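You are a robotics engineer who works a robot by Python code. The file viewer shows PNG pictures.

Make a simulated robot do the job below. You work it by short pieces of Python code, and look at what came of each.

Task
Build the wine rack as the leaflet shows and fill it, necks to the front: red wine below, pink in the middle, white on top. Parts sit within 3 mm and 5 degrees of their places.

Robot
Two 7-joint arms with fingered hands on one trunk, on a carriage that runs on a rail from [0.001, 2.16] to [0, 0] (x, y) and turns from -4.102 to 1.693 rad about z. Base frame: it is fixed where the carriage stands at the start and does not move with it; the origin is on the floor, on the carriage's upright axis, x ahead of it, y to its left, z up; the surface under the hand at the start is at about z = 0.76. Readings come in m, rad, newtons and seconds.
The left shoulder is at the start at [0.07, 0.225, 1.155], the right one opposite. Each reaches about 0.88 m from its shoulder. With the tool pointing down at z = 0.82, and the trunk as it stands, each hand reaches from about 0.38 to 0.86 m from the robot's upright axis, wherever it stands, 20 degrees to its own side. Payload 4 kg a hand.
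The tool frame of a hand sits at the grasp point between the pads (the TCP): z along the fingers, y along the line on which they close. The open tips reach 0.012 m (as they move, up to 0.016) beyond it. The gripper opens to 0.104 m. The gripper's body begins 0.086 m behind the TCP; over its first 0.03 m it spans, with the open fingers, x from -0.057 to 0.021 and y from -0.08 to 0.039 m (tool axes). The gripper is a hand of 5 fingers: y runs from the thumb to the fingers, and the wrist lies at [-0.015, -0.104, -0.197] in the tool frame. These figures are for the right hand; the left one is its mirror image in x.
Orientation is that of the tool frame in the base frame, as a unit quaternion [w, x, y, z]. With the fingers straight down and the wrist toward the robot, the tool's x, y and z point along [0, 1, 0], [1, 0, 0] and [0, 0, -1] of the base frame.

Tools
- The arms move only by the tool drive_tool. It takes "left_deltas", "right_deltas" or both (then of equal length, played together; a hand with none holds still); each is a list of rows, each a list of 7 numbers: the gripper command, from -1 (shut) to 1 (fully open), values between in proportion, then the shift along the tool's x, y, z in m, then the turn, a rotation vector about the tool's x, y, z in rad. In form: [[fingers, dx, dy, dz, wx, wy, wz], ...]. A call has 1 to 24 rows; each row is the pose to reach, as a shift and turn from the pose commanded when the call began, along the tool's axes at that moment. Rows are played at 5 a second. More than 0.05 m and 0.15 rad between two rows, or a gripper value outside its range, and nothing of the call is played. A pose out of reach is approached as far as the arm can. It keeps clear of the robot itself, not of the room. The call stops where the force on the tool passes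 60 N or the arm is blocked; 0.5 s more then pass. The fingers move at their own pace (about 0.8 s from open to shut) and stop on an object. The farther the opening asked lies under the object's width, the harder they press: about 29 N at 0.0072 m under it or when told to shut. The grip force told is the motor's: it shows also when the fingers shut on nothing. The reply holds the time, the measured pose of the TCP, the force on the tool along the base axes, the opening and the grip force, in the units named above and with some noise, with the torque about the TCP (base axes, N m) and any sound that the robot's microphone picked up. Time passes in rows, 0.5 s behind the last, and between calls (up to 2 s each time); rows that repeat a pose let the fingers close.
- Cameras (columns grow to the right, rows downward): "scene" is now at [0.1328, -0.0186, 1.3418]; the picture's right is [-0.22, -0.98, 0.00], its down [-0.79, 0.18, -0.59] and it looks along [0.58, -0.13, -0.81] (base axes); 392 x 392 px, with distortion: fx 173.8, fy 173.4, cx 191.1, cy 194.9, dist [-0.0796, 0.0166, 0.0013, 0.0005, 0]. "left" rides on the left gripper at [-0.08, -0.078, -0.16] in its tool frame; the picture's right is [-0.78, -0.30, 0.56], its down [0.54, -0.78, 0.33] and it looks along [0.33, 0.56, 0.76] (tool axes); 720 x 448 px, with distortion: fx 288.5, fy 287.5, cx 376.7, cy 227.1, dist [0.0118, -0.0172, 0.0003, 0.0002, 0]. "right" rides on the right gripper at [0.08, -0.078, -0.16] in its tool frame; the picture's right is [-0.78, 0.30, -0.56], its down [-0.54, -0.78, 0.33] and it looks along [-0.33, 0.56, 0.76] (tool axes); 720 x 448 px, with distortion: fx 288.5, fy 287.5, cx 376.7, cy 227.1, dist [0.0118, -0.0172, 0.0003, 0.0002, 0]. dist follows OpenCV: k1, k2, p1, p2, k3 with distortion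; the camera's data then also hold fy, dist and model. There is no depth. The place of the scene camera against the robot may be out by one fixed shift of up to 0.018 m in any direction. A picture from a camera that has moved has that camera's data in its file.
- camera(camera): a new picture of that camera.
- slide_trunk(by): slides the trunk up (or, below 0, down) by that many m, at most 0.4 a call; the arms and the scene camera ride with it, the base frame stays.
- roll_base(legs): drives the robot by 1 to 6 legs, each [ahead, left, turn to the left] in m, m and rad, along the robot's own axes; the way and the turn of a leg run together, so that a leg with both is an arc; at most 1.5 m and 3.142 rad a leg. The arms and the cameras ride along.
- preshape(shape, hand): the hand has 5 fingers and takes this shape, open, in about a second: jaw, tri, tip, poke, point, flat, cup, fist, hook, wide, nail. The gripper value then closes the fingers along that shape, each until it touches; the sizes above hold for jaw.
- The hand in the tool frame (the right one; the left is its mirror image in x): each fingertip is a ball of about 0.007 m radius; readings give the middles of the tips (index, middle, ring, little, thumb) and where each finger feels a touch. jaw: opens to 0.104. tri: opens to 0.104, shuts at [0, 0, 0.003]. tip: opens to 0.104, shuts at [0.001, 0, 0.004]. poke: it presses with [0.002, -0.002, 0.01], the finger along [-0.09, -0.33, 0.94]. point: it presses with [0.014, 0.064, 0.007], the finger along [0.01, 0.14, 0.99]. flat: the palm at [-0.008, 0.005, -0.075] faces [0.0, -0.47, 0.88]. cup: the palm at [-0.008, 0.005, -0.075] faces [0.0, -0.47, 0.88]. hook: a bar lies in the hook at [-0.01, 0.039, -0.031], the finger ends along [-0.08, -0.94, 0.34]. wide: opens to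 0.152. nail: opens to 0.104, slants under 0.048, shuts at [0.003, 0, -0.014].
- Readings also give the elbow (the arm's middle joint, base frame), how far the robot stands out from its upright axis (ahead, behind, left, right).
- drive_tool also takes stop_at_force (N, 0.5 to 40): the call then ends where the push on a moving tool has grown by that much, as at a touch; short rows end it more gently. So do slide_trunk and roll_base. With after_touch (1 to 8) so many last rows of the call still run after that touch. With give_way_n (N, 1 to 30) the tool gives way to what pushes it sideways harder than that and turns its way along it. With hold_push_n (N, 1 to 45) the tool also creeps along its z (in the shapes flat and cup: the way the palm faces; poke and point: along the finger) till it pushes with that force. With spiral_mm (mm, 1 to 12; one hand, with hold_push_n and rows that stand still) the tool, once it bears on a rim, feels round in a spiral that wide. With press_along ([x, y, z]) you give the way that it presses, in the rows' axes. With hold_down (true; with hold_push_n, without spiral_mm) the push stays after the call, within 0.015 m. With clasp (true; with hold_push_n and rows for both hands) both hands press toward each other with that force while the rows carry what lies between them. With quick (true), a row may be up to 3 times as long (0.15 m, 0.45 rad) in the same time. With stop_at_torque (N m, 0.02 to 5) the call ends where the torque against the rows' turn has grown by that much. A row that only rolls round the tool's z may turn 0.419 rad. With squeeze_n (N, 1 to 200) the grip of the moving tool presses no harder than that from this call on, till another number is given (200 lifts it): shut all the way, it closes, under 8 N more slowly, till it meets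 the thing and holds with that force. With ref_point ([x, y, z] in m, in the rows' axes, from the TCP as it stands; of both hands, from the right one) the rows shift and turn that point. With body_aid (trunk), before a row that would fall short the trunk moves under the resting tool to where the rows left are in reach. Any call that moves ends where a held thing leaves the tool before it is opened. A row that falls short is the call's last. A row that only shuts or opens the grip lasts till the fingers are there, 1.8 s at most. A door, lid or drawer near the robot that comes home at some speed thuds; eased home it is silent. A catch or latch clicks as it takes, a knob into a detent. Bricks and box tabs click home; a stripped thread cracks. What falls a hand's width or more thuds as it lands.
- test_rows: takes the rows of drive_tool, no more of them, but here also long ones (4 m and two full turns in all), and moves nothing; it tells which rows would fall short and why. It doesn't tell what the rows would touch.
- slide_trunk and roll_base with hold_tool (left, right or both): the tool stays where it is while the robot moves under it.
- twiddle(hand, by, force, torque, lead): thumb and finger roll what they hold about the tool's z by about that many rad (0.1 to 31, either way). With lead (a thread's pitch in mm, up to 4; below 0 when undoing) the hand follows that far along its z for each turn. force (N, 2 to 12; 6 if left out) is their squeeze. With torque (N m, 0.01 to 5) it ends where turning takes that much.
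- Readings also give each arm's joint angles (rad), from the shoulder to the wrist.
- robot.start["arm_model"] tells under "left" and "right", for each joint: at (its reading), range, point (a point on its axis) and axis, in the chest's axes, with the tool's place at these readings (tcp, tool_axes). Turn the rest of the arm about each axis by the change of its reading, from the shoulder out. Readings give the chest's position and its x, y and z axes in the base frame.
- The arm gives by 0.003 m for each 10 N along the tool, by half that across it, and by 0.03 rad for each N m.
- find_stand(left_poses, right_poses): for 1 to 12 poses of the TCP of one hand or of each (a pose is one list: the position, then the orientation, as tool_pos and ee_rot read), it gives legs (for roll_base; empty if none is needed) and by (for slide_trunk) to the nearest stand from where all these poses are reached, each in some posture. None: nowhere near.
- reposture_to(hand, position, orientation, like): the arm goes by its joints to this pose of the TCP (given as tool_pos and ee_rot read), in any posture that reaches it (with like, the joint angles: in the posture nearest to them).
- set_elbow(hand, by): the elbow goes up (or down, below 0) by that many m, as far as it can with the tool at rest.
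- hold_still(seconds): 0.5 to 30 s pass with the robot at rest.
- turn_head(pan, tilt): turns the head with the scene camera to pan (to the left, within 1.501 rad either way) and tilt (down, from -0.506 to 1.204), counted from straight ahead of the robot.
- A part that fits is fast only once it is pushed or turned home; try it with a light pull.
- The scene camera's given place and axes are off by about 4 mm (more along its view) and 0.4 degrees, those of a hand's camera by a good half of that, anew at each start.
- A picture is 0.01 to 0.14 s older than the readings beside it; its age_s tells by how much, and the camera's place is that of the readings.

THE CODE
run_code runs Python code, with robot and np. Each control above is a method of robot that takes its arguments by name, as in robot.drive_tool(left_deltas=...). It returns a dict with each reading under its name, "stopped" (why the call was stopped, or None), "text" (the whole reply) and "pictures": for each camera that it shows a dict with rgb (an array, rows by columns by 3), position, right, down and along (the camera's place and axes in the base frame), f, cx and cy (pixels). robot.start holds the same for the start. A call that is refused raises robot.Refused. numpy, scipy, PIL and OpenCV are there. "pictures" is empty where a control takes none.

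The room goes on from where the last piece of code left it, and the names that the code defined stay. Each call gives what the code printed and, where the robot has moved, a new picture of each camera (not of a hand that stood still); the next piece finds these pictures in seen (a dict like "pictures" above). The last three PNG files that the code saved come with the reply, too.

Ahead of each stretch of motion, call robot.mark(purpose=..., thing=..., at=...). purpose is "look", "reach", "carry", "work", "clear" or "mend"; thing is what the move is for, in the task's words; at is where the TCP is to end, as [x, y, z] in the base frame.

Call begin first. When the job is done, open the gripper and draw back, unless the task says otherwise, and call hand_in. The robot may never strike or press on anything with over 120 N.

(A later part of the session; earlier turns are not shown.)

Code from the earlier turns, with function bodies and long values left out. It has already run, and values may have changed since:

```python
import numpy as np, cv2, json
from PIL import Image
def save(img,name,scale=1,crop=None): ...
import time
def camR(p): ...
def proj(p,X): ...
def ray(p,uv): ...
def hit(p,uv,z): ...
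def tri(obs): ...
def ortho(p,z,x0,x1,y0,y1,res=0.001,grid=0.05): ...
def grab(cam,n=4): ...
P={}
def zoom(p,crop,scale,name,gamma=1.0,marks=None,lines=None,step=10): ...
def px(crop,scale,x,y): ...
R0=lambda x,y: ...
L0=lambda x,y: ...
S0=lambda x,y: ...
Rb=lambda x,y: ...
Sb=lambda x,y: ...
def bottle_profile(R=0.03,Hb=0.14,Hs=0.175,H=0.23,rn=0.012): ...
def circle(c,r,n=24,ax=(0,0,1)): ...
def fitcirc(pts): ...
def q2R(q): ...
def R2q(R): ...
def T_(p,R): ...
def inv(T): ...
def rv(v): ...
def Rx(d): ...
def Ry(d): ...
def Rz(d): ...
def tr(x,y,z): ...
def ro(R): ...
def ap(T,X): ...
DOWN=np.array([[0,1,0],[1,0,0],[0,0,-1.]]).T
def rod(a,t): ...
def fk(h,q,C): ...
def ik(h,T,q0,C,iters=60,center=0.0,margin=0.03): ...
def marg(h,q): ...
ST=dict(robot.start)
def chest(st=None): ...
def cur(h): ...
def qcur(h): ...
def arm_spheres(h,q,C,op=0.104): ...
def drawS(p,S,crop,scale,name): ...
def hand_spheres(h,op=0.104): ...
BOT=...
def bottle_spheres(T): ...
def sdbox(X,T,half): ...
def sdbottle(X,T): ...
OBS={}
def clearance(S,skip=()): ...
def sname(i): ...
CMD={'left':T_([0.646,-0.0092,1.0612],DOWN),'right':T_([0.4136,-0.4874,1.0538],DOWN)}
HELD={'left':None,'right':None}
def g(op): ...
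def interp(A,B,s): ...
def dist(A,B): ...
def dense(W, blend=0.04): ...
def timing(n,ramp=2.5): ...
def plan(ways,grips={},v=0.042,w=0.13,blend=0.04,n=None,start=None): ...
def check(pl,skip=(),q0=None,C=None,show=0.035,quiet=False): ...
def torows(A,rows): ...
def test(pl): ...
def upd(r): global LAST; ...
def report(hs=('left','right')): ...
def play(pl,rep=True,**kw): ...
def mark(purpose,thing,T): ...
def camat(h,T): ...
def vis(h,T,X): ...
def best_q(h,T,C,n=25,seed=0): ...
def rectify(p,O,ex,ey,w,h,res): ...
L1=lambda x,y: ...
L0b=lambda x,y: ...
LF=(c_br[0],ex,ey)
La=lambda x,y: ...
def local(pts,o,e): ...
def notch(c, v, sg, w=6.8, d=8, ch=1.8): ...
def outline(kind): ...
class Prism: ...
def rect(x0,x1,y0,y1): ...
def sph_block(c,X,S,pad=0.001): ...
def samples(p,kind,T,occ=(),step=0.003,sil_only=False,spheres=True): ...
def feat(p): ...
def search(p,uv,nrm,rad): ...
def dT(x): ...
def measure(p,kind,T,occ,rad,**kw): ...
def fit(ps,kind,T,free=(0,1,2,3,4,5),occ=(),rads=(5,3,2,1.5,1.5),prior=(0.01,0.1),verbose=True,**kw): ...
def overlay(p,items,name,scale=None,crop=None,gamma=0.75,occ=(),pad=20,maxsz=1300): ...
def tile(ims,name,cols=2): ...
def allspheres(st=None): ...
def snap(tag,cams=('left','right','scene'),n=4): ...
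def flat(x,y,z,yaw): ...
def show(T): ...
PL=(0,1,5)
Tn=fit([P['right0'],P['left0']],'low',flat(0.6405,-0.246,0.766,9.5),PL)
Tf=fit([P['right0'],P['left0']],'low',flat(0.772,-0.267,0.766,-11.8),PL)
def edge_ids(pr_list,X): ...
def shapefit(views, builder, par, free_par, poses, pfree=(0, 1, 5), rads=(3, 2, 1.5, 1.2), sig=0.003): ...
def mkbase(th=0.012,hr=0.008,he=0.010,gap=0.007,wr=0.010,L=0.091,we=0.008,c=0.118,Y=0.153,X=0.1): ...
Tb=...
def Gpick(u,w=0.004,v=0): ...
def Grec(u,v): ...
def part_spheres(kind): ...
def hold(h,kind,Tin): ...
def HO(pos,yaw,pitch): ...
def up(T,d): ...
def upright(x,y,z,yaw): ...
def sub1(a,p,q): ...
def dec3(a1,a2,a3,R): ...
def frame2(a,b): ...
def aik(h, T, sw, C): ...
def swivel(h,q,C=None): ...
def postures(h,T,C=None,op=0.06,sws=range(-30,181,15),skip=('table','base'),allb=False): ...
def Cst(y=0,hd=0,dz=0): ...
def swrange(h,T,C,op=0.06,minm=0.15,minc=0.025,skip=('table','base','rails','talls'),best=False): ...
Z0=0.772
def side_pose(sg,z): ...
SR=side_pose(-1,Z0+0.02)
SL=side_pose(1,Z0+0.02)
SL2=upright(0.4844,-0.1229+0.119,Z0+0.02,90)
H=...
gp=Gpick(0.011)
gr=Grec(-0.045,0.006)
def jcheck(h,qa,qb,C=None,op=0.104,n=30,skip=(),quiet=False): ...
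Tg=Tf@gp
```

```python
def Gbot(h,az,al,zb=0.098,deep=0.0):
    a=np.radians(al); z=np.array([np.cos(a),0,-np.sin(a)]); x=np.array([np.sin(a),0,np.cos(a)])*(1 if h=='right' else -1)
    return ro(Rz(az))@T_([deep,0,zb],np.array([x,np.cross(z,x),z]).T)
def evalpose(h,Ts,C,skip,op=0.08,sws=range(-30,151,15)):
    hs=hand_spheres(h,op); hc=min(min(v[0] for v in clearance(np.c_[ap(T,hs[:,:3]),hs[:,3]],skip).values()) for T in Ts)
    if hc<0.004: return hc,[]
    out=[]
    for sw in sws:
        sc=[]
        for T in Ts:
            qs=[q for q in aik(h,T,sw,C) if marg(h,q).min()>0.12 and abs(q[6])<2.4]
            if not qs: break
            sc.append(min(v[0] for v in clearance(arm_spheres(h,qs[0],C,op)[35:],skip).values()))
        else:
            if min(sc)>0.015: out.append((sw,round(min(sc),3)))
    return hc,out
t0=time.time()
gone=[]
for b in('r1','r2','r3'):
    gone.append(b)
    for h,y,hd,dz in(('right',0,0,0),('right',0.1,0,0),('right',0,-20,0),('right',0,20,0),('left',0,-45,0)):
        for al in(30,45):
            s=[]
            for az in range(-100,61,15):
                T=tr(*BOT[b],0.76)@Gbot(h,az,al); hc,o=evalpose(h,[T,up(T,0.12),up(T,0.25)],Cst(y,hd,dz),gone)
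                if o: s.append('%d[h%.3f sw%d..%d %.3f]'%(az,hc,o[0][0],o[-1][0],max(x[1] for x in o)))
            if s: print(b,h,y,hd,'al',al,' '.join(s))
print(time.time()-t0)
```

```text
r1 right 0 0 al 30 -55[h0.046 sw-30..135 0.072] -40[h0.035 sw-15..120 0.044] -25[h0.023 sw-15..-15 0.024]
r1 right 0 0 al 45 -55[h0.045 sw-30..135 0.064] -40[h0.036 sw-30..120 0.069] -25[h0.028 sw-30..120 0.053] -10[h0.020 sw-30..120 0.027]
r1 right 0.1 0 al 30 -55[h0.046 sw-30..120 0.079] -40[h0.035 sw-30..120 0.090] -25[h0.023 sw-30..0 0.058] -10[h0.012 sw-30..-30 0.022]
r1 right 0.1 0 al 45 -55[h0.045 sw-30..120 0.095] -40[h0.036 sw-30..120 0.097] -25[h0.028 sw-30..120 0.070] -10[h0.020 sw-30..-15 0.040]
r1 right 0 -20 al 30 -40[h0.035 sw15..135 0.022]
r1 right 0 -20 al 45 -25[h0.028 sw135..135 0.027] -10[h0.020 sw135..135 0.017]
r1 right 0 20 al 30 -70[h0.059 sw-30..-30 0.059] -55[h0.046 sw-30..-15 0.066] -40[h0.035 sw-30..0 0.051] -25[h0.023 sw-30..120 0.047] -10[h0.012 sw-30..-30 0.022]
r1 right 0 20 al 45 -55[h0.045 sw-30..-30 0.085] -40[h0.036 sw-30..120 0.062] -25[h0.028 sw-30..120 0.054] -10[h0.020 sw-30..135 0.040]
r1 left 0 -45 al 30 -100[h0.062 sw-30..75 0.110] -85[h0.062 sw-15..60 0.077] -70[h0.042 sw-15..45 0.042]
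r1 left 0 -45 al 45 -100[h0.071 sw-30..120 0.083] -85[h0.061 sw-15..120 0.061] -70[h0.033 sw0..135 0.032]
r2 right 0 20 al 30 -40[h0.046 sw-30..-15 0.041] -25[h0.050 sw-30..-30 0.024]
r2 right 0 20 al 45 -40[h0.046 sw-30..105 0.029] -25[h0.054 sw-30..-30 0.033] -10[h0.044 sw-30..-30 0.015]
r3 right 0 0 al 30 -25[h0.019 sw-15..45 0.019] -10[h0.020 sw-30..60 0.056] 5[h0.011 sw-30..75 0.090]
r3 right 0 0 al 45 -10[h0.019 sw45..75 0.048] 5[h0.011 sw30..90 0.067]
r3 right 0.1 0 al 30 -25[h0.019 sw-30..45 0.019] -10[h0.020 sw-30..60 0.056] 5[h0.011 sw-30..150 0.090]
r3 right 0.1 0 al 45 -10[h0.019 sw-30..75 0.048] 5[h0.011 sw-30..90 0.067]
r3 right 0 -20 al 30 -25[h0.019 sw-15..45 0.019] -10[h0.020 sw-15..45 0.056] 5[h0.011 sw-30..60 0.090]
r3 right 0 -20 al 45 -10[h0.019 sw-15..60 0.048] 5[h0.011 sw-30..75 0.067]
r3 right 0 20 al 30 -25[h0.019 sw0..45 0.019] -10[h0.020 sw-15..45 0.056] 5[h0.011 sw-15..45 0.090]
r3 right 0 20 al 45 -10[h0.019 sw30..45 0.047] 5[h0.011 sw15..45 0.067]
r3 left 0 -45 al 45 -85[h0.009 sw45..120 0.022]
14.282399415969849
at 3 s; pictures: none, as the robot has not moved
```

```python
def jclear(h,qa,qb,C,n=14):
    return min(min(v[0] for v in clearance(arm_spheres(h,qa*(1-s)+qb*s,C),()).values()) for s in np.linspace(0.1,1,n))
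res=[];C=chest(); t0=time.time()
for x in(0.45,0.55,0.65):
  for y in(-0.3,-0.2,-0.1):
    for z in(1.05,1.15):
      for pit in(0,-25):
        T=T_([x,y,z],Rz(-12)@Ry(pit)@DOWN)
        for sw in(-20,20,60):
          for q in aik('right',T,sw,C):
            if q[5]<0 and abs(q[6])<2 and q[1]<2 and marg('right',q).min()>0.1: res.append((round(jclear('right',qcur('right'),q,C),3),x,y,z,pit,sw,q.round(2)))
for sw in(-20,20,60):
    for r in sorted([r for r in res if r[5]==sw],key=lambda r:-r[0])[:6]: print(r)
print(time.time()-t0)
```

```text
(0.031, 0.55, -0.3, 1.05, -25, -20, array([ 0.64, -0.21,  0.31,  2.3 , -0.22, -1.75, -0.32]))
(-0.009, 0.65, -0.3, 1.05, -25, -20, array([ 0.77, -0.19,  0.31,  1.94, -0.25, -1.53, -0.25]))
(-0.015, 0.65, -0.3, 1.15, -25, -20, array([ 1.03, -0.16,  0.29,  1.86, -0.32, -1.71, -0.26]))
(-0.027, 0.65, -0.3, 1.05, 0, -20, array([ 1.03, -0.12,  0.33,  1.61, -0.37, -1.9 , -0.23]))
(-0.029, 0.65, -0.2, 1.05, 0, -20, array([ 1.  , -0.3 ,  0.22,  1.62, -0.51, -1.88, -0.11]))
(0.023, 0.55, -0.3, 1.05, -25, 20, array([ 0.55,  0.4 , -0.01,  2.3 ,  0.16, -1.77,  0.34]))
(-0.007, 0.55, -0.2, 1.05, -25, 20, array([ 0.64,  0.22, -0.3 ,  2.3 , -0.11, -1.88,  0.43]))
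(-0.007, 0.65, -0.3, 1.05, -25, 20, array([ 0.71,  0.36, -0.11,  1.94,  0.12, -1.57,  0.33]))
(-0.01, 0.65, -0.2, 1.05, -25, 20, array([ 0.77,  0.2 , -0.3 ,  1.94, -0.09, -1.65,  0.44]))
(-0.011, 0.65, -0.3, 1.15, -25, 20, array([ 0.99,  0.38, -0.15,  1.86,  0.18, -1.75,  0.32]))
(-0.015, 0.65, -0.2, 1.15, -25, 20, array([ 1.03,  0.17, -0.29,  1.87, -0.03, -1.83,  0.39]))
(0.06, 0.65, -0.3, 1.15, -25, 60, array([ 1.29,  0.87, -0.78,  1.86,  0.63, -1.52,  0.84]))
(0.055, 0.55, -0.3, 1.15, -25, 60, array([ 1.17,  1.01, -0.61,  2.21,  0.72, -1.7 ,  0.94]))
(0.046, 0.65, -0.2, 1.15, -25, 60, array([ 1.35,  0.63, -0.86,  1.87,  0.49, -1.7 ,  0.95]))
(0.039, 0.65, -0.3, 1.05, -25, 60, array([ 0.98,  0.88, -0.7 ,  1.94,  0.45, -1.4 ,  0.9 ]))
(0.038, 0.45, -0.3, 1.05, 0, 60, array([ 0.91,  1.09, -0.43,  2.33,  1.07, -1.9 ,  1.02]))
(0.034, 0.55, -0.3, 1.15, 0, 60, array([ 1.46,  0.92, -0.8 ,  1.86,  1.1 , -1.9 ,  0.87]))
2.432234287261963
at 3 s; pictures: none, as the robot has not moved
```

```python
res=[]
for x in(0.52,0.56,0.6):
  for y in(-0.38,-0.33,-0.28):
    for z in(1.07,1.12,1.17):
      for pit in(-25,-40,-55):
        for yaw in(-12,10,25):
          T=T_([x,y,z],Rz(yaw)@Ry(pit)@DOWN)
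          for q in aik('right',T,-25,C):
            if q[5]<0 and abs(q[6])<2 and q[1]<2 and marg('right',q).min()>0.12: res.append((round(jclear('right',qcur('right'),q,C),3),x,y,z,pit,yaw,q.round(2),T))
res.sort(key=lambda r:-r[0])
for r in res[:8]: print(r[:7])
Tg=Tf@gp
for r in res[:3]:
    jcheck('right',qcur('right'),r[6])
    pl=plan({'right':[T_([0.70,-0.26,1.03],Tg[:3,:3]),up(Tg,0.1),Tg]},{'right':g(0.06)},start={'right':r[7]},blend=0.1); q2=check(pl,q0={'right':r[6]},skip=('table',),show=0.06); print('   sw end',swivel('right',q2['right']))
```

```text
(0.049, 0.52, -0.38, 1.12, -55, 10, array([ 0.63,  0.02,  0.84,  2.28,  0.82, -1.61, -0.58]))
(0.046, 0.52, -0.33, 1.07, -40, 10, array([ 0.62, -0.08,  0.69,  2.35,  0.54, -1.79, -0.56]))
(0.046, 0.52, -0.28, 1.12, -55, 25, array([ 0.61, -0.08,  0.7 ,  2.32,  0.91, -1.68, -0.55]))
(0.043, 0.52, -0.33, 1.07, -55, 25, array([ 0.54, -0.05,  0.86,  2.2 ,  1.05, -1.66, -0.72]))
(0.043, 0.52, -0.33, 1.12, -55, 10, array([ 0.59, -0.09,  0.73,  2.38,  0.71, -1.58, -0.54]))
(0.042, 0.52, -0.28, 1.07, -55, 25, array([ 0.48, -0.15,  0.75,  2.3 ,  0.96, -1.61, -0.69]))
(0.039, 0.52, -0.38, 1.07, -40, 10, array([ 0.65,  0.02,  0.8 ,  2.25,  0.64, -1.81, -0.6 ]))
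(0.039, 0.52, -0.33, 1.07, -55, 10, array([ 0.46, -0.16,  0.78,  2.36,  0.79, -1.48, -0.68]))
    [('w2', (0.042, 'thumb.0', 2)), ('w1', (0.048, 'fore', 28)), ('p1', (0.058, 'finger0.0', 1))] path [[0.56, -0.38, 1.13], [0.58, -0.4, 1.26], [0.54, -0.44, 1.23]]
rows 16 self (0.33, 'upper', 'upper', 0)
  right margin 0.24 err 0.0000 0.000 q [ 0.89  0.06  0.04  0.78 -0.08 -1.03  0.16] elbow [ 0.35 -0.25  0.96]
  near: [('r', 'w1', 0.008, 'fore', 5), ('r', 'wallx', 0.041, 'finger0.2', 13), ('r', 'leaf', 0.046, 'cam', 15)]
   sw end 0.7371020213833664
    [('w2', (0.037, 'thumb.0', 2)), ('w1', (0.049, 'fore', 27)), ('p1', (0.049, 'thumb.0', 5))] path [[0.56, -0.38, 1.11], [0.58, -0.39, 1.23], [0.55, -0.42, 1.18]]
rows 14 self (0.33, 'upper', 'upper', 0)
  right margin 0.19 err 0.0000 0.000 q [ 0.89  0.04  0.11  0.78 -0.14 -1.03  0.13] elbow [ 0.35 -0.24  0.96]
  near: [('r', 'w1', 0.018, 'fore', 13), ('r', 'wallx', 0.041, 'finger0.2', 11), ('r', 'leaf', 0.046, 'cam', 13)]
   sw end -3.6795909256581125
    [('w2', (0.037, 'thumb.0', 2)), ('w1', (0.047, 'fore', 29)), ('p1', (0.051, 'thumb.0', 5))] path [[0.56, -0.38, 1.11], [0.59, -0.37, 1.21], [0.56, -0.37, 1.19]]
rows 17 self (0.33, 'upper', 'upper', 0)
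  right margin 0.20 err 0.0000 0.000 q [ 0.89  0.1  -0.05  0.78 -0.02 -1.03  0.2 ] elbow [ 0.35 -0.26  0.96]
  near: [('r', 'w1', 0.004, 'fore', 13), ('r', 'wallx', 0.041, 'finger0.2', 14), ('r', 'leaf', 0.046, 'cam', 16)]
   sw end 5.795983847084701
at 3 s; pictures: none, as the robot has not moved
```

```python
for y,hd,dz in[(0.12,0,0),(0.15,0,0),(0.15,5,0),(0.12,10,0.03),(0.15,10,0.03),(0.2,10,0.0),(0.1,20,0.03),(0.2,5,0)]:
    C=Cst(y,hd,dz); print((y,hd,dz),'near',swrange('right',Tn@gp,C,minc=0.035),'far',swrange('right',Tf@gp,C,minc=0.035),'SL',swrange('left',SL@gr,C))
    for pos,yaw,pit in[((0.52,0.03,0.98),0,65),((0.52,0.08,0.98),10,65)]:
        H=HO(pos,yaw,pit); print('      HO',pos,yaw,pit,'r',swrange('right',H@gp,C),'l',swrange('left',H@gr,C))
for y,hd,dz in[(0,0,0),(0,-10,0),(0.05,-10,0),(0.15,-25,0),(0.15,-35,0)]:
    print((y,hd,dz),'SR',swrange('left',SR@gr,Cst(y,hd,dz)))
```

```text
(0.12, 0, 0) near -45..-20(0.060) far -45..25,115..135(0.046) SL 5..130(0.145)
      HO (0.52, 0.03, 0.98) 0 65 r -20..95(0.284) l 70..150(0.255)
      HO (0.52, 0.08, 0.98) 10 65 r -20..115(0.292) l 75..145(0.263)
(0.15, 0, 0) near -45..-15(0.062) far -45..140(0.046) SL 15..130(0.145)
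      HO (0.52, 0.03, 0.98) 0 65 r -20..105(0.284) l 70..150(0.255)
      HO (0.52, 0.08, 0.98) 10 65 r -20..120(0.292) l 75..150(0.263)
(0.15, 5, 0) near -45..-15(0.064) far -45..40,110..135(0.046) SL 25..125(0.145)
      HO (0.52, 0.03, 0.98) 0 65 r - l 65..150(0.255)
      HO (0.52, 0.08, 0.98) 10 65 r -20..115(0.292) l 70..155(0.263)
(0.12, 10, 0.03) near -45..-15(0.064) far -45..25,110..135(0.046) SL 30..120(0.145)
      HO (0.52, 0.03, 0.98) 0 65 r -20..80,90..90(0.284) l 60..145(0.255)
      HO (0.52, 0.08, 0.98) 10 65 r -20..75,90..100(0.292) l 65..150(0.263)
(0.15, 10, 0.03) near -45..-10(0.066) far -45..40,100..140(0.046) SL 55..95(0.145)
      HO (0.52, 0.03, 0.98) 0 65 r -15..100(0.284) l 55..135(0.255)
      HO (0.52, 0.08, 0.98) 10 65 r -20..110(0.292) l 65..150(0.263)
(0.2, 10, 0.0) near -45..-5(0.067) far -45..140(0.046) SL -
      HO (0.52, 0.03, 0.98) 0 65 r - l -
      HO (0.52, 0.08, 0.98) 10 65 r - l 65..135(0.263)
(0.1, 20, 0.03) near -45..-10(0.067) far -45..15,110..135(0.046) SL -
      HO (0.52, 0.03, 0.98) 0 65 r - l 80..105(0.255)
      HO (0.52, 0.08, 0.98) 10 65 r - l 60..140(0.263)
(0.2, 5, 0) near -45..-5(0.066) far -45..140(0.046) SL 60..100(0.145)
      HO (0.52, 0.03, 0.98) 0 65 r - l 60..130(0.255)
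      HO (0.52, 0.08, 0.98) 10 65 r - l 70..150(0.263)
(0, 0, 0) SR 55..105(0.137)
(0, -10, 0) SR 10..130(0.137)
(0.05, -10, 0) SR 30..130(0.137)
(0.15, -25, 0) SR 20..135(0.137)
(0.15, -35, 0) SR -5..135(0.137)
at 3 s; pictures: none, as the robot has not moved
```

```python
def arm_spheres(h,q,C,op=0.104):
    F,pts,axs=fk(h,q,C); S=hand_spheres(h,op); out=[np.c_[ap(F,S[:,:3]),S[:,3]]]
    a=np.linspace(0,1,8)[:,None]
    out.append(np.c_[pts[1]*(1-a)+pts[3]*a,np.r_[np.full(7,0.052),0.057]])
    out.append(np.c_[pts[3]*(1-a)+pts[5]*a,np.r_[0.057,0.05,np.full(5,0.046),0.05]])
    return np.vstack(out)
def prof(h,T,C,sws=range(-30,136,15),op=0.06,skip=('table','base','rails','talls','wallx')):
    s=[]
    for sw in sws:
        qs=[q for q in aik(h,T,sw,C) if q[5]<0.3 and marg(h,q).min()>0.1]
        s.append('%3d'%(1e3*min(v[0] for v in clearance(arm_spheres(h,qs[0],C,op)[40:],skip).values())) if qs else '  -')
    return ' '.join(s)
print(list(range(-30,136,15)))
for y,hd,dz in[(0,0,0),(0.15,0,0),(0.15,0,0.1),(0.15,0,0.2),(0.25,0,0),(0.25,0,0.1),(0.15,15,0.1),(0.15,15,0.2),(0.3,-10,0)]:
    C=Cst(y,hd,dz); print((y,hd,dz),'near',prof('right',Tn@gp,C),'| far',prof('right',Tf@gp,C))
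print('left picks')
for y,hd,dz in[(0,-25,-0.05),(0,-30,0)]:
    C=Cst(y,hd,dz); print((y,hd,dz),'near',prof('left',Tn@Gpick(-0.011),C),'| far',prof('left',Tf@Gpick(-0.011),C))
print('right places')
for y,hd,dz in[(0,-25,-0.05),(0,-10,0),(0,0,0),(0.1,0,0),(0.1,10,0)]:
    C=Cst(y,hd,dz); print((y,hd,dz),'SR',prof('right',SR@Grec(0.045,0.006),C),'| SL2',prof('right',SL2@Grec(0.045,0.006),C))
```

```text
[-30, -15, 0, 15, 30, 45, 60, 75, 90, 105, 120, 135]
(0, 0, 0) near  34  12  -9 -30 -46 -55 -41 -29 -19  -3  14   - | far  63  44  22   0 -21 -39 -44 -23   0  20  38  56
(0.15, 0, 0) near  56  43  29  12  -1 -13 -26 -36 -35 -16   3   - | far  93  89  80  71  63  57  53  51  53  58  65  73
(0.15, 0, 0.1) near  57  47  36  25  11  -2 -13 -17  -9   3  18  29 | far   -   -   -   -   -   -   -   -   -   -   -   -
(0.15, 0, 0.2) near  48  43  38  33  29  26  24  25  26  30  34  38 | far   -   -   -   -   -   -   -   -   -   -   -   -
(0.25, 0, 0) near  66  57  47  38  30  21  11   3   0   5  16  28 | far   -   -   -   -   -   -   -   -   -   -   -   -
(0.25, 0, 0.1) near  64  57  51  44  38  32  28  25  26  28  32   - | far   -   -   -   -   -   -   -   -   -   -   -   -
(0.15, 15, 0.1) near  67  58  45  32  18   2 -12 -19 -11   4  21  34 | far  93  93  93  89  80  74  71  72  76  84  93  93
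(0.15, 15, 0.2) near  62  54  45  36  28  19  14  14  19  26  34  42 | far   -   -   -   -   -   -   -   -   -   -   -   -
(0.3, -10, 0) near  61  57  52  48  44  41  38  37  36  37  38   - | far   -   -   -   -   -   -   -   -   -   -   -   -
left picks
(0, -25, -0.05) near   -   -  90  90  90  90  90  90  90  90  90  90 | far   -   -   -   -   -   -   -   -   -   -   -   -
(0, -30, 0) near   -   -  90  90  90  90  90  90  90  90  90  90 | far  77  77  77  77  77  77  77  77  77  77  77  77
right places
(0, -25, -0.05) SR   -   -   -   -   -   -   -   -   -  51  71  94 | SL2   -   -   -   -   -  65  50  40  43  58  80   -
(0, -10, 0) SR   -   -   -   -   -   -   -   -   -  43   -   - | SL2   -   - 115  83  54  34  12   1  22  53  86   -
(0, 0, 0) SR   -   -   -   -   -   -   -   -   -   -   -   - | SL2   - 144 113  75  36   9 -11 -23  14  52  91   -
(0.1, 0, 0) SR   - 133   -   -   -   -   -   -   -  57  77   - | SL2   -   -   - 116  81  52  35  16  29  62 100   -
(0.1, 10, 0) SR   - 133   -   -   -   -   -   -   -  54   -   - | SL2   -   -   - 117  78  43  26   3  21  60 101   -
at 3 s; pictures: none, as the robot has not moved
```

```python
C=Cst(0.15,8,0); Tg=Tn@gp; res=[]
for x in(0.56,0.6,0.64):
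  for y in(-0.25,-0.2,-0.15):
    for z in(1.0,1.05,1.1):
      for pit in(0,-15,-30):
          T=T_([x,y,z],Rz(10)@Ry(pit)@DOWN)
          for q in aik('right',T,-28,C):
            if q[5]<0 and abs(q[6])<2 and q[1]<2 and marg('right',q).min()>0.1: res.append((round(jclear('right',qcur('right'),q,C),3),x,y,z,pit,q.round(2),T))
res.sort(key=lambda r:-r[0])
for r in res[:10]: print(r[:6])
for r in res[:4]:
    jcheck('right',qcur('right'),r[5],C)
    pl=plan({'right':[up(Tg,0.1),Tg]},{'right':g(0.06)},start={'right':r[6]},blend=0.05); q2=check(pl,q0={'right':r[5]},C=C,skip=('table',),show=0.06); print('   sw end',swivel('right',q2['right']))
```

```text
(0.069, 0.56, -0.15, 1.05, -30, array([ 0.7 , -0.07,  0.73,  2.3 ,  0.3 , -1.91, -0.61]))
(0.068, 0.56, -0.2, 1.0, -30, array([ 0.62, -0.03,  0.9 ,  2.21,  0.44, -1.82, -0.73]))
(0.066, 0.56, -0.25, 1.0, -30, array([ 0.65,  0.08,  0.98,  2.1 ,  0.51, -1.85, -0.78]))
(0.066, 0.6, -0.2, 1.0, -30, array([ 0.66, -0.02,  0.84,  2.09,  0.39, -1.73, -0.74]))
(0.066, 0.6, -0.15, 1.0, -30, array([ 0.62, -0.12,  0.74,  2.17,  0.31, -1.69, -0.69]))
(0.066, 0.6, -0.15, 1.05, -30, array([ 0.74, -0.07,  0.7 ,  2.17,  0.26, -1.81, -0.62]))
(0.063, 0.6, -0.2, 1.05, -30, array([ 0.76,  0.04,  0.79,  2.09,  0.35, -1.83, -0.67]))
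(0.063, 0.64, -0.15, 1.0, -30, array([ 0.67, -0.1 ,  0.71,  2.03,  0.27, -1.6 , -0.69]))
(0.062, 0.64, -0.15, 1.05, -30, array([ 0.78, -0.06,  0.67,  2.04,  0.22, -1.71, -0.63]))
(0.06, 0.56, -0.15, 1.0, -30, array([ 0.58, -0.14,  0.78,  2.29,  0.35, -1.78, -0.69]))
    [('w1', (0.061, 'thumb.0', 0)), ('base', (0.074, 'upper', 27)), ('table', (0.082, 'upper', 27))] path [[0.61, -0.16, 1.13], [0.63, -0.2, 1.26], [0.6, -0.26, 1.19]]
rows 10 self (0.346, 'upper', 'upper', 0)
  right margin 0.11 err 0.0000 0.000 q [ 0.51  0.22  0.65  1.4   0.27 -1.44 -0.7 ] elbow [ 0.28 -0.12  0.87]
  near: [('r', 'base', 0.012, 'thumb.1', 9), ('r', 'w1', 0.041, 'fore', 9)]
   sw end -8.84164535915384
    [('w1', (0.061, 'thumb.0', 0)), ('table', (0.068, 'upper', 28)), ('base', (0.071, 'upper', 28))] path [[0.62, -0.16, 1.14], [0.63, -0.23, 1.28], [0.6, -0.31, 1.18]]
rows 9 self (0.346, 'upper', 'upper', 0)
  right margin 0.20 err 0.0000 0.000 q [ 0.52  0.2   0.67  1.4   0.25 -1.44 -0.72] elbow [ 0.29 -0.12  0.88]
  near: [('r', 'base', 0.012, 'thumb.1', 8), ('r', 'w1', 0.043, 'fore', 8)]
   sw end -10.658109453040224
    [('w1', (0.061, 'thumb.0', 0)), ('base', (0.072, 'upper', 29)), ('table', (0.076, 'upper', 29))] path [[0.62, -0.17, 1.17], [0.63, -0.26, 1.3], [0.59, -0.35, 1.19]]
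rows 9 self (0.346, 'upper', 'upper', 0)
  right margin 0.18 err 0.0000 0.000 q [ 0.52  0.2   0.67  1.4   0.26 -1.44 -0.72] elbow [ 0.29 -0.12  0.88]
  near: [('r', 'base', 0.012, 'thumb.1', 8), ('r', 'w1', 0.042, 'fore', 8)]
   sw end -10.447107066932139
    [('w1', (0.061, 'thumb.0', 0)), ('base', (0.072, 'upper', 28)), ('table', (0.075, 'upper', 28))] path [[0.62, -0.17, 1.15], [0.65, -0.24, 1.28], [0.62, -0.32, 1.18]]
rows 9 self (0.346, 'upper', 'upper', 0)
  right margin 0.28 err 0.0000 0.000 q [ 0.53  0.19  0.68  1.4   0.24 -1.44 -0.73] elbow [ 0.29 -0.12  0.88]
  near: [('r', 'base', 0.012, 'thumb.1', 8), ('r', 'w1', 0.043, 'fore', 8)]
   sw end -11.615510837188804
at 3 s; pictures: none, as the robot has not moved
```

```python
def resync(hs=('left','right')):
    for h in hs: CMD[h]=cur(h)
mark('reach','low side',Tg)
r=robot.roll_base(legs=[[0.0,0.147,0.137]],hold_tool='left'); upd(r); report(); print(ST['robot x, y, heading'],ST['chest axes']); resync()
ps=snap(2)
T1=fit([P['right2']],'low',Tn,PL); print(show(T1),show(Tn))
T2=fit([P['right2']],'low',Tf,PL); print(show(T2),show(Tf))
T3=fit([P['right2']],'base',Tb,PL,rads=(2,1.5,1.2)); print(show(T3),show(Tb))
```

```text
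left pos [0.545  0.3003 1.0204] off mm [0.  0.3 0.4] deg [-0.  -0.   0.3] F [0.1, -0.4, 0.5] M [0.02, 0.0, 0.0] open 0.1034 grip 0.0 q [ 0.94  0.65 -0.77  2.13  0.68 -1.36  1.01] elbow [0.24 0.6  1.  ]
right pos [ 0.478  -0.2783  1.0535] off mm [ 64.4 209.1  -0.3] deg [0.  0.  7.7] F [0.5, -0.3, -0.8] M [0.03, -0.01, 0.04] open 0.1037 grip 0.1 q [ 0.1   2.56 -0.66  2.04 -0.17  0.33  2.45] elbow [ 0.11 -0.26  1.43]
   t: 6.4 | chest position: [-0.0002, 0.148, 1.1544]
[-0.001, 0.1505, 0.136] [[0.9906, 0.1365, -0.0004], [-0.1365, 0.9906, 0.0004], [0.0004, -0.0004, 1.0]]
 fit low n [214] med 0.05 moved [ 0.6 -1.5 -0.1] sd [0.29 0.1  0.11]
[ 0.6394 -0.247   0.766 ] yaw 9.57 [ 0.6408 -0.2462  0.766 ] yaw 9.68
 fit low n [202] med 0.06 moved [ 1.1 -1.6 -0.1] sd [0.32 0.15 0.17]
[ 0.7713 -0.2676  0.766 ] yaw -12.11 [ 0.7731 -0.2668  0.766 ] yaw -12.02
 fit base n [778] med 0.29 moved [-1.6  1.  -0.1] sd [0.13 0.09 0.07]
[ 0.4828 -0.1218  0.76  ] yaw 89.78 [ 0.4844 -0.1229  0.76  ] yaw 89.93
at 6 s; pictures: scene, right
```

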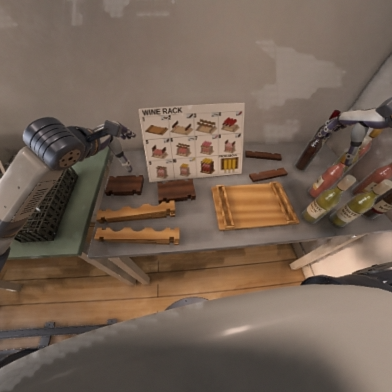

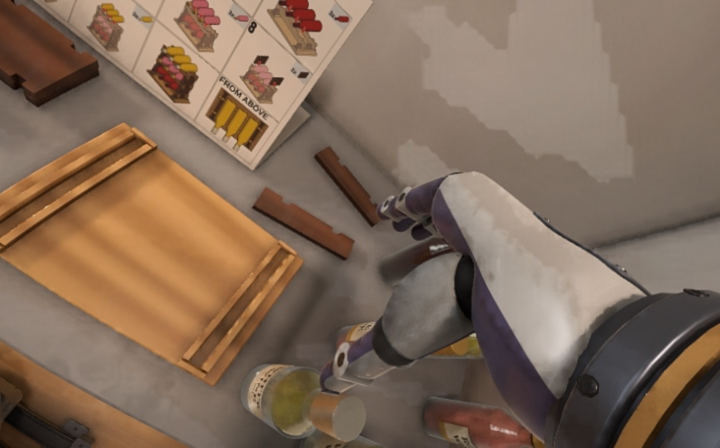

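```python
OBS['crate']=('box',tr(0.52,0.80,0.87),np.array([0.18,0.21,0.07]))
pre=T_([0.60,-0.17,1.0],Rz(10)@Ry(-30)@DOWN)
q=[q for q in aik('right',pre,-28,chest()) if q[5]<0 and abs(q[6])<2 and q[1]<2][0]; print(q)
if jcheck('right',qcur('right'),q)>0.05:
    mark('reach','low side',Tg)
    r=robot.reposture_to(hand='right',position=pre[:3,3].tolist(),orientation=R2q(pre[:3,:3]),like=q.tolist()); upd(r); CMD['right']=pre; report(('right',))
    print(swivel('right',qcur('right')))
```

```text
[ 0.6371 -0.0868  0.7777  2.1377  0.3364 -1.7047 -0.7066]
    [('w1', (0.057, 'thumb.0', 0)), ('table', (0.069, 'upper', 27)), ('base', (0.071, 'upper', 27))] path [[0.62, -0.17, 1.13], [0.65, -0.22, 1.25], [0.63, -0.29, 1.17]]
right pos [ 0.5991 -0.1688  1.0005] off mm [-0.9  1.2  0.5] deg [ 0.1 -0.2  0.1] F [0.3, -0.3, 0.4] M [0.04, -0.01, -0.02] open 0.1035 grip 0.2 q [-0.13  1.26  0.2   2.14  0.72 -0.76  0.67] elbow [ 0.15 -0.39  1.05]
   t: 9.6 | chest position: [0.0005, 0.1471, 1.1554]
73.07435647526839
at 10 s; pictures: scene, right
```

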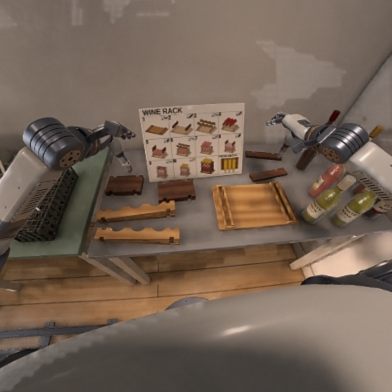

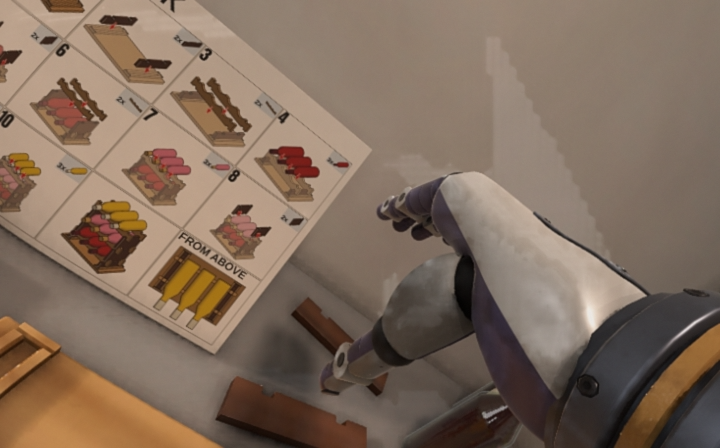

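```python
ps=snap(3,('right',))
C=chest()
for dz,back,pit in[(0.14,0.0,-10),(0.12,0.0,0),(0.17,0.0,-15)]:
    pre=T_(Tg[:3,3]+[-back,0.03,dz],Rz(10)@Ry(pit)@DOWN)
    print(dz,prof('right',pre,C))
    for sw in(-30,-20):
        for q in aik('right',pre,sw,C):
            if q[5]<0 and abs(q[6])<2 and q[1]<2:
                print(sw,q.round(2)); jcheck('right',qcur('right'),q)
                pl=plan({'right':[up(Tg,0.06),Tg]},{'right':g(0.06)},start={'right':pre},blend=0.05); q2=check(pl,q0={'right':q},C=C,skip=('table',),show=0.06); print('   sw end',swivel('right',q2['right']))
O,ex,ey=LF
Image.fromarray(rectify(P['right3'],O-0.12*ex-0.1*ey,ex,ey,0.12,0.1,0.0001)).save('a.png')
```

```text
0.14  83  69  52  32  13   5  15  35  56  73  85  90
-30 [ 0.75  0.01  0.83  1.72  0.08 -1.7  -0.84]
    [('w1', (0.028, 'fore', 18)), ('r1', (0.031, 'finger2.0', 20)), ('p1', (0.067, 'thumb.1', 18))] path [[0.63, -0.27, 1.05], [0.63, -0.35, 1.03], [0.63, -0.33, 0.97]]
rows 6 self (0.332, 'thumb.0', 'upper', 0)
  right margin 0.31 err 0.0000 0.000 q [ 0.62  0.09  0.83  1.41  0.09 -1.47 -0.87] elbow [ 0.31 -0.08  0.89]
  near: [('r', 'base', 0.012, 'thumb.1', 5), ('r', 'w1', 0.055, 'fore', 5)]
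   sw end -23.987961863480923
-20 [ 0.66  0.11  0.71  1.72  0.21 -1.68 -0.71]
    [('w1', (0.027, 'fore', 19)), ('r1', (0.046, 'finger3.0', 21)), ('table', (0.073, 'upper', 25))] path [[0.63, -0.26, 1.04], [0.63, -0.33, 1.02], [0.63, -0.31, 0.96]]
rows 6 self (0.346, 'upper', 'upper', 5)
  right margin 0.33 err 0.0000 0.000 q [ 0.54  0.17  0.7   1.41  0.22 -1.45 -0.75] elbow [ 0.29 -0.11  0.88]
  near: [('r', 'base', 0.012, 'thumb.1', 5), ('r', 'w1', 0.045, 'fore', 5)]
   sw end -13.635389013440482
0.12 101  85  63  39  18   4  11  36  59  82  98 110
-30 [ 0.8   0.03  0.79  1.61 -0.07 -1.75 -0.83]
    [('r1', (0.004, 'finger2.0', 19)), ('w1', (0.019, 'fore', 18)), ('p1', (0.054, 'thumb.1', 17))] path [[0.63, -0.29, 1.05], [0.63, -0.37, 1.02], [0.63, -0.35, 0.94]]
rows 5 self (0.328, 'thumb.0', 'upper', 0)
  right margin 0.28 err 0.0000 0.000 q [ 0.65  0.06  0.88  1.41  0.05 -1.47 -0.91] elbow [ 0.32 -0.07  0.89]
  near: [('r', 'base', 0.012, 'thumb.1', 4), ('r', 'w1', 0.059, 'fore', 4)]
   sw end -27.447663207311717
-20 [ 0.71  0.12  0.67  1.61  0.07 -1.75 -0.7 ]
    [('w1', (0.018, 'fore', 18)), ('r1', (0.018, 'finger3.0', 19)), ('p1', (0.07, 'thumb.0', 19))] path [[0.63, -0.28, 1.03], [0.63, -0.35, 1.0], [0.63, -0.33, 0.94]]
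rows 5 self (0.346, 'upper', 'upper', 4)
  right margin 0.29 err 0.0000 0.000 q [ 0.56  0.14  0.74  1.41  0.18 -1.46 -0.79] elbow [ 0.3  -0.1   0.88]
  near: [('r', 'base', 0.012, 'thumb.1', 4), ('r', 'w1', 0.048, 'fore', 4)]
   sw end -16.999827584388374
0.17  84  68  51  31  16  15  28  50  69  85  93  93
-30 [ 0.76  0.02  0.83  1.78  0.14 -1.71 -0.83]
    [('w1', (0.035, 'fore', 18)), ('r1', (0.052, 'finger2.0', 21)), ('base', (0.076, 'upper', 25))] path [[0.63, -0.27, 1.06], [0.63, -0.34, 1.05], [0.63, -0.33, 0.99]]
rows 7 self (0.332, 'thumb.0', 'upper', 0)
  right margin 0.30 err 0.0000 0.000 q [ 0.6   0.11  0.81  1.41  0.12 -1.46 -0.85] elbow [ 0.31 -0.09  0.89]
  near: [('r', 'base', 0.012, 'thumb.1', 6), ('r', 'w1', 0.053, 'fore', 6)]
   sw end -21.767170804498463
-20 [ 0.67  0.11  0.72  1.78  0.27 -1.69 -0.69]
    [('w1', (0.033, 'fore', 18)), ('r1', (0.065, 'finger3.0', 21)), ('table', (0.074, 'upper', 25))] path [[0.63, -0.25, 1.04], [0.63, -0.32, 1.03], [0.63, -0.31, 0.98]]
rows 7 self (0.346, 'upper', 'upper', 6)
  right margin 0.33 err 0.0000 0.000 q [ 0.52  0.19  0.68  1.41  0.24 -1.44 -0.73] elbow [ 0.29 -0.12  0.88]
  near: [('r', 'base', 0.012, 'thumb.1', 6), ('r', 'w1', 0.043, 'fore', 6)]
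   sw end -11.375111310794264
at 10 s; pictures: a.png
```

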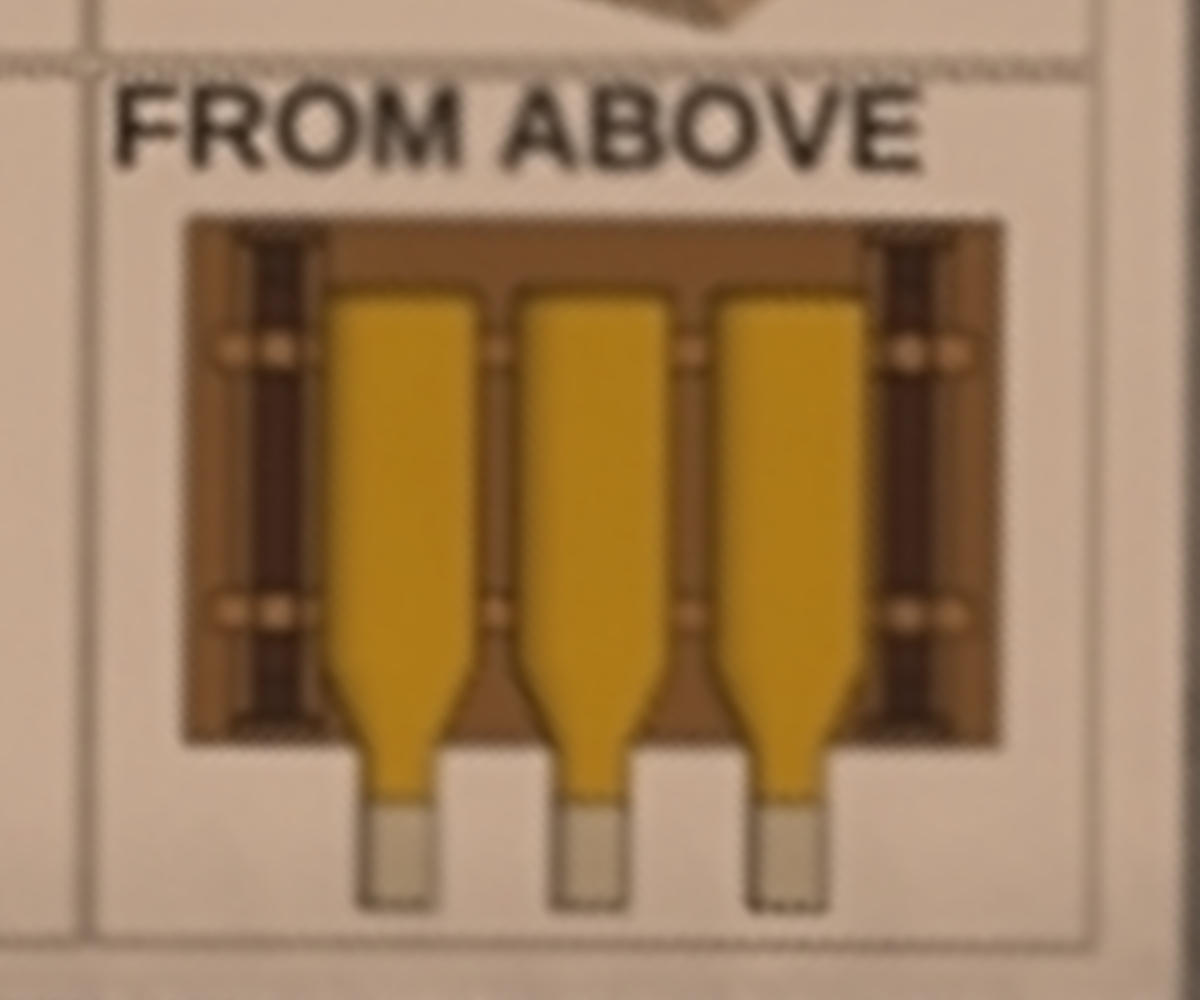

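```python
pre=T_([0.615,-0.17,0.95],Rz(10)@Ry(-15)@DOWN)
print(prof('right',pre,C))
q=[q for q in aik('right',pre,-30,C) if q[5]<0 and abs(q[6])<2 and q[1]<2][0]; print(q)
c=jcheck('right',qcur('right'),q)
pl=plan({'right':[up(Tg,0.06),Tg]},{'right':g(0.06)},start={'right':pre},blend=0.05); q2=check(pl,q0={'right':q},C=C,skip=('table',),show=0.06); print('   sw end',swivel('right',q2['right']))
if c>0.05:
    r=robot.reposture_to(hand='right',position=pre[:3,3].tolist(),orientation=R2q(pre[:3,:3]),like=q.tolist()); upd(r); CMD['right']=pre; report(('right',))
    print(swivel('right',qcur('right')))
```

```text
119 111  93  74  55  47  52  68  90 109 119 119
[ 0.7012 -0.104   0.7484  1.9753  0.0883 -1.7734 -0.7588]
    [('w1', (0.057, 'fore', 14)), ('table', (0.064, 'upper', 23)), ('base', (0.071, 'upper', 25))] path [[0.62, -0.24, 1.05], [0.62, -0.29, 1.04], [0.62, -0.27, 0.99]]
rows 7 self (0.311, 'thumb.0', 'upper', 0)
  right margin 0.24 err 0.0000 0.000 q [ 0.59  0.12  0.79  1.41  0.14 -1.46 -0.83] elbow [ 0.3  -0.09  0.88]
  near: [('r', 'base', 0.012, 'thumb.1', 6), ('r', 'w1', 0.052, 'fore', 6)]
   sw end -20.331858716127684
right pos [ 0.6142 -0.1712  0.9502] off mm [-0.8 -1.2  0.2] deg [-0.1 -0.2 -0.1] F [0.0, -0.2, 0.2] M [-0.02, 0.0, -0.01] open 0.1035 grip 0.0 q [ 0.27  0.86  0.08  1.97  0.78 -1.26  0.23] elbow [ 0.21 -0.31  0.95]
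   t: 11.1 | chest position: [-0.0006, 0.1488, 1.1543]
45.230817166035635
at 11 s; pictures: scene, right
```

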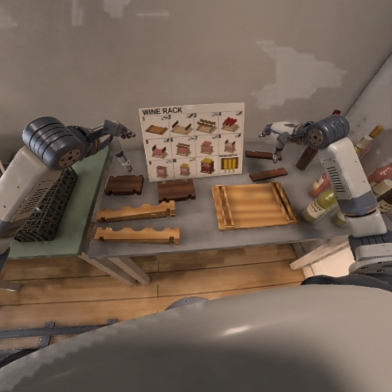

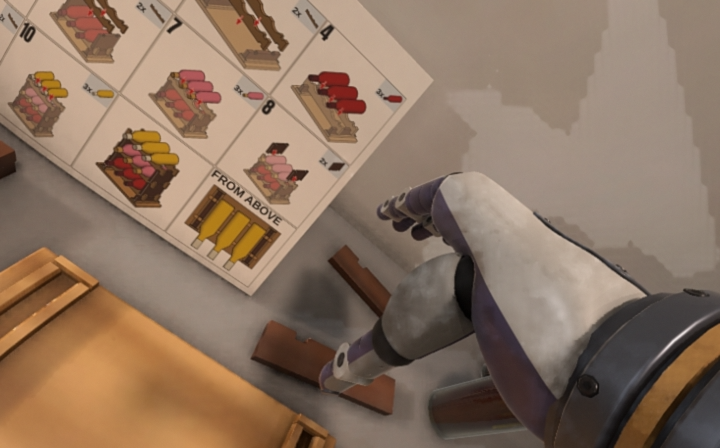

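```python
ps=snap(4,('right',))
r=robot.set_elbow(hand='right',by=-0.15); upd(r); report(('right',)); print(swivel('right',qcur('right')))
for u0 in(0.011,0.0,-0.01):
    Tg=Tn@Gpick(u0)
    for dz in(0,0.1):
        Cc=tr(0,0,dz)@chest(); q0=ik('right',CMD['right'],qcur('right'),Cc)[0]
        pl=plan({'right':[up(Tg,0.06),Tg]},{'right':g(0.06)},blend=0.05); q2=check(pl,q0={'right':q0},C=Cc,skip=('table',),show=0.06); print(u0,dz,'   sw end',swivel('right',q2['right']))
```

```text
right pos [ 0.6146 -0.1708  0.9502] off mm [-0.4 -0.8  0.2] deg [-0.1 -0.2 -0.1] F [0.2, -0.1, 0.0] M [0.0, 0.01, 0.01] open 0.1035 grip 0.0 q [ 0.42  0.34  0.39  1.97  0.5  -1.61 -0.22] elbow [ 0.26 -0.16  0.87]
   t: 12.4 | right hand out of reach, approached as far as the arm can: row 1 | chest position: [-0.0003, 0.1491, 1.1543]
7.312203708947691
rows 7 self (0.346, 'upper', 'upper', 6)
  right margin 0.41 err 0.0000 0.000 q [ 0.37  0.46  0.35  1.4   0.55 -1.32 -0.43] elbow [ 0.25 -0.2   0.88]
  near: [('r', 'base', 0.012, 'thumb.1', 6), ('r', 'w1', 0.012, 'fore', 6)]
0.011 0    sw end 16.24589260135244
rows 7 self (0.346, 'upper', 'upper', 6)
  right margin 0.67 err 0.0000 0.000 q [ 0.35  0.39  0.36  1.16  0.55 -1.07 -0.57] elbow [ 0.24 -0.18  0.97]
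  near: [('r', 'base', 0.012, 'thumb.1', 6), ('r', 'w1', 0.028, 'fore', 4)]
0.011 0.1    sw end 14.320160270162877
rows 7 self (0.346, 'upper', 'upper', 6)
  right margin 0.41 err 0.0000 0.000 q [ 0.36  0.44  0.34  1.43  0.54 -1.33 -0.41] elbow [ 0.24 -0.2   0.88]
  near: [('r', 'base', 0.01, 'thumb.1', 6), ('r', 'w1', 0.019, 'fore', 6)]
0.0 0    sw end 16.156847402539285
rows 7 self (0.346, 'upper', 'upper', 6)
  right margin 0.67 err 0.0000 0.000 q [ 0.33  0.37  0.35  1.2   0.53 -1.08 -0.55] elbow [ 0.24 -0.18  0.96]
  near: [('r', 'base', 0.01, 'thumb.1', 6), ('r', 'w1', 0.035, 'fore', 4)]
0.0 0.1    sw end 14.09052000407914
rows 7 self (0.346, 'upper', 'upper', 6)
  right margin 0.41 err 0.0000 0.000 q [ 0.35  0.43  0.33  1.46  0.52 -1.33 -0.39] elbow [ 0.24 -0.19  0.87]
  near: [('r', 'base', 0.008, 'thumb.1', 6), ('r', 'w1', 0.025, 'fore', 6)]
-0.01 0    sw end 16.057253968551567
rows 7 self (0.346, 'upper', 'upper', 6)
  right margin 0.67 err 0.0000 0.000 q [ 0.32  0.36  0.34  1.23  0.52 -1.08 -0.53] elbow [ 0.23 -0.17  0.96]
  near: [('r', 'base', 0.008, 'thumb.1', 6), ('r', 'w1', 0.042, 'fore', 4)]
-0.01 0.1    sw end 13.849165675574401
at 12 s; pictures: scene
```

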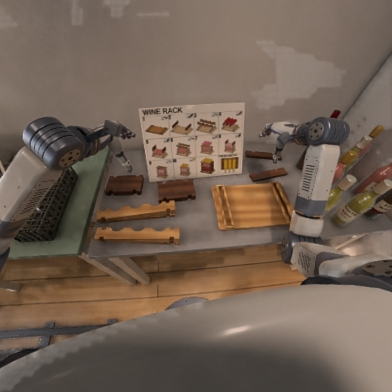

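```python
Tn=fit([P['right2'],P['right3'],P['right4'],P['right0'],P['left0']],'low',Tn,PL); print(show(Tn))
gp=Gpick(0.002); gr=Grec(-0.053,0.006); Tg=Tn@gp
Cc=tr(0,0,0.08)@chest(); H=HO((0.52,0.04,1.02),5,68)
st={h:up(CMD[h],0.08) for h in CMD}
pl=plan({'right':[up(Tg,0.13),up(Tg,0.04)],'left':H@gr@tr(0,0,-0.07)},{'right':g(0.06),'left':g(0.04)},start=st,blend=0.08); q=check(pl,C=Cc,show=0.05)
p2=plan({'right':[Tg,up(Tg,0.1),H@gp],'left':H@gr},start={'right':up(Tg,0.04),'left':H@gr@tr(0,0,-0.07)},grips={'right':g(0.04),'left':g(0.04)},blend=[0,0,0.08,0]); q=check(p2,q0=q,C=Cc,skip=('table',),show=0.05)
p3=plan({'left':[H@gr@tr(0,0,-0.0),up(SL@gr,0.08),SL@gr],'right':H@gp@tr(0,0,-0.08)},start={'left':H@gr,'right':H@gp}); q=check(p3,q0=q,C=Cc,skip=('table',),show=0.05)
```

```text
fit low n [215, 144, 189, 215, 128] med 0.41 moved [ 0.3 -0.7 -0.1] sd [0.32 0.17 0.16]
[ 0.6401 -0.2466  0.766 ] yaw 9.56
rows 8 self (0.26, 'finger0.0', 'cam', 7)
  right margin 0.41 err 0.0000 0.000 q [ 0.34  0.42  0.34  1.35  0.54 -1.22 -0.45] elbow [ 0.24 -0.19  0.95]
  left margin 0.16 err 0.0000 0.000 q [ 1.46 -0.1  -1.15  1.25  1.06 -1.84  1.15] elbow [0.38 0.37 1.2 ]
  near: [('r', 'base', 0.025, 'thumb.0', 7), ('r', 'w1', 0.031, 'fore', 7), ('r', 'table', 0.038, 'finger1.0', 7)]
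rows 14 self (0.028, 'thumb.3', 'finger0.2', 13)
  right margin 0.22 err 0.0000 0.000 q [-0.38 -0.18 -0.05  2.27  0.25 -0.07 -0.43] elbow [-0.01 -0.02  0.92]
  left margin 0.19 err 0.0000 0.000 q [ 1.52 -0.01 -1.47  1.39  1.25 -1.6   1.34] elbow [0.38 0.4  1.22]
  near: [('r', 'base', 0.008, 'thumb.0', 0), ('r', 'w1', 0.03, 'fore', 2)]
rows 17 self (-0.026, 'cam', 'finger0.3', 9)
  left margin 0.16 err 0.0000 0.000 q [ 1.04 -0.24 -1.43  0.71  1.56 -0.92 -0.96] elbow [0.33 0.32 1.07]
  right margin 0.03 err 0.0032 0.007 q [-0.63 -0.17 -0.12  2.48  0.19 -0.02 -0.41] elbow [-0.09 -0.03  0.95]
  near: [('l', 'base', 0.005, 'finger1.0', 16), ('l', 'talls', 0.039, 'thumb.0', 16)]
at 12 s; pictures: none, as the robot has not moved
```

```python
H=HO((0.55,0.04,1.03),10,68)
mark('reach','low side',Tg)
r=robot.slide_trunk(by=0.08); upd(r); print(r['stopped'],ST['chest position'])
for h in CMD: CMD[h]=up(CMD[h],0.08)
report()
pl=plan({'right':[up(Tg,0.13),up(Tg,0.04)],'left':H@gr@tr(0,0,-0.07)},{'right':g(0.06),'left':g(0.04)},blend=0.08); q=check(pl,show=0.05)
if test(pl):
    play(pl); print(ST['right_fingertips'],ST['left_fingertips']); ps=snap(5)
    T1=fit([P['right5']],'low',Tn,PL); print(show(T1)); overlay(P['right5'],[('low',T1)],'a.png')
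```

```text
None [0.001, 0.1492, 1.2351]
left pos [0.5457 0.3017 1.0996] off mm [ 0.7  1.4 -0.8] deg [ 0.1 -0.1  0. ] F [0.3, -0.1, -0.1] M [0.01, -0.03, 0.01] open 0.1034 grip 0.0 q [ 0.94  0.65 -0.77  2.13  0.68 -1.36  1.01] elbow [0.24 0.61 1.08]
right pos [ 0.617  -0.1695  1.0299] off mm [ 2.   0.5 -0.1] deg [-0.1 -0.2 -0.1] F [0.0, 0.2, 0.3] M [0.0, 0.0, -0.03] open 0.1035 grip 0.0 q [ 0.42  0.34  0.39  1.97  0.49 -1.61 -0.23] elbow [ 0.26 -0.17  0.95]
   t: 14.0 | chest position: [0.001, 0.1492, 1.2351]
rows 8 self (0.27, 'finger0.0', 'cam', 7)
  right margin 0.41 err 0.0000 0.000 q [ 0.33  0.42  0.34  1.35  0.54 -1.23 -0.46] elbow [ 0.24 -0.19  0.95]
  left margin 0.17 err 0.0000 0.000 q [ 1.49 -0.14 -1.14  1.12  1.03 -1.83  1.15] elbow [0.38 0.36 1.22]
  near: [('r', 'base', 0.025, 'thumb.0', 7), ('r', 'w1', 0.031, 'fore', 7), ('r', 'table', 0.038, 'finger1.0', 7)]
  test: every row is in reach
right pos [ 0.6369 -0.2467  0.8103] off mm [-3.6  1.8  0.3] deg [-0.1 -0.1  0. ] F [-0.4, 0.0, 1.1] M [0.02, 0.04, 0.06] open 0.0587 grip 0.0 q [ 0.34  0.38  0.38  1.37  0.5  -1.25 -0.48] elbow [ 0.24 -0.18  0.94]
left pos [0.5717 0.0982 1.1009] off mm [2.9 1.1 0.4] deg [0.1 0.  0.2] F [0.7, 0.1, -0.1] M [-0.03, -0.01, -0.02] open 0.0346 grip 0.1 q [ 1.55 -0.12 -1.23  1.1   1.14 -1.77  1.17] elbow [0.38 0.37 1.23]
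   t: 16.1 | left joints allow a turn about the tool's z of: [1.92, -0.524] | right joints allow a turn about the tool's z of: [2.618, -1.222] | chest position: [0.0005, 0.1502, 1.2335]
[[0.0054, 0.0367, 0.0039], [-0.0113, 0.0369, 0.0038], [-0.0273, 0.0377, -0.0005], [-0.0421, 0.0396, -0.0126], [0.0004, -0.0379, 0.0038]] [[-0.006, 0.0207, 0.0037], [0.0112, 0.0245, 0.0035], [0.0263, 0.0279, -0.0003], [0.0426, 0.0304, -0.0118], [-0.0009, -0.015, 0.0003]]
 fit low n [133] med 0.15 moved [-0.2  0.9  0.1] sd [0.1  0.1  0.12]
[ 0.641  -0.2463  0.766 ] yaw 9.71
at 16 s; pictures: scene, right, left, a.png
```

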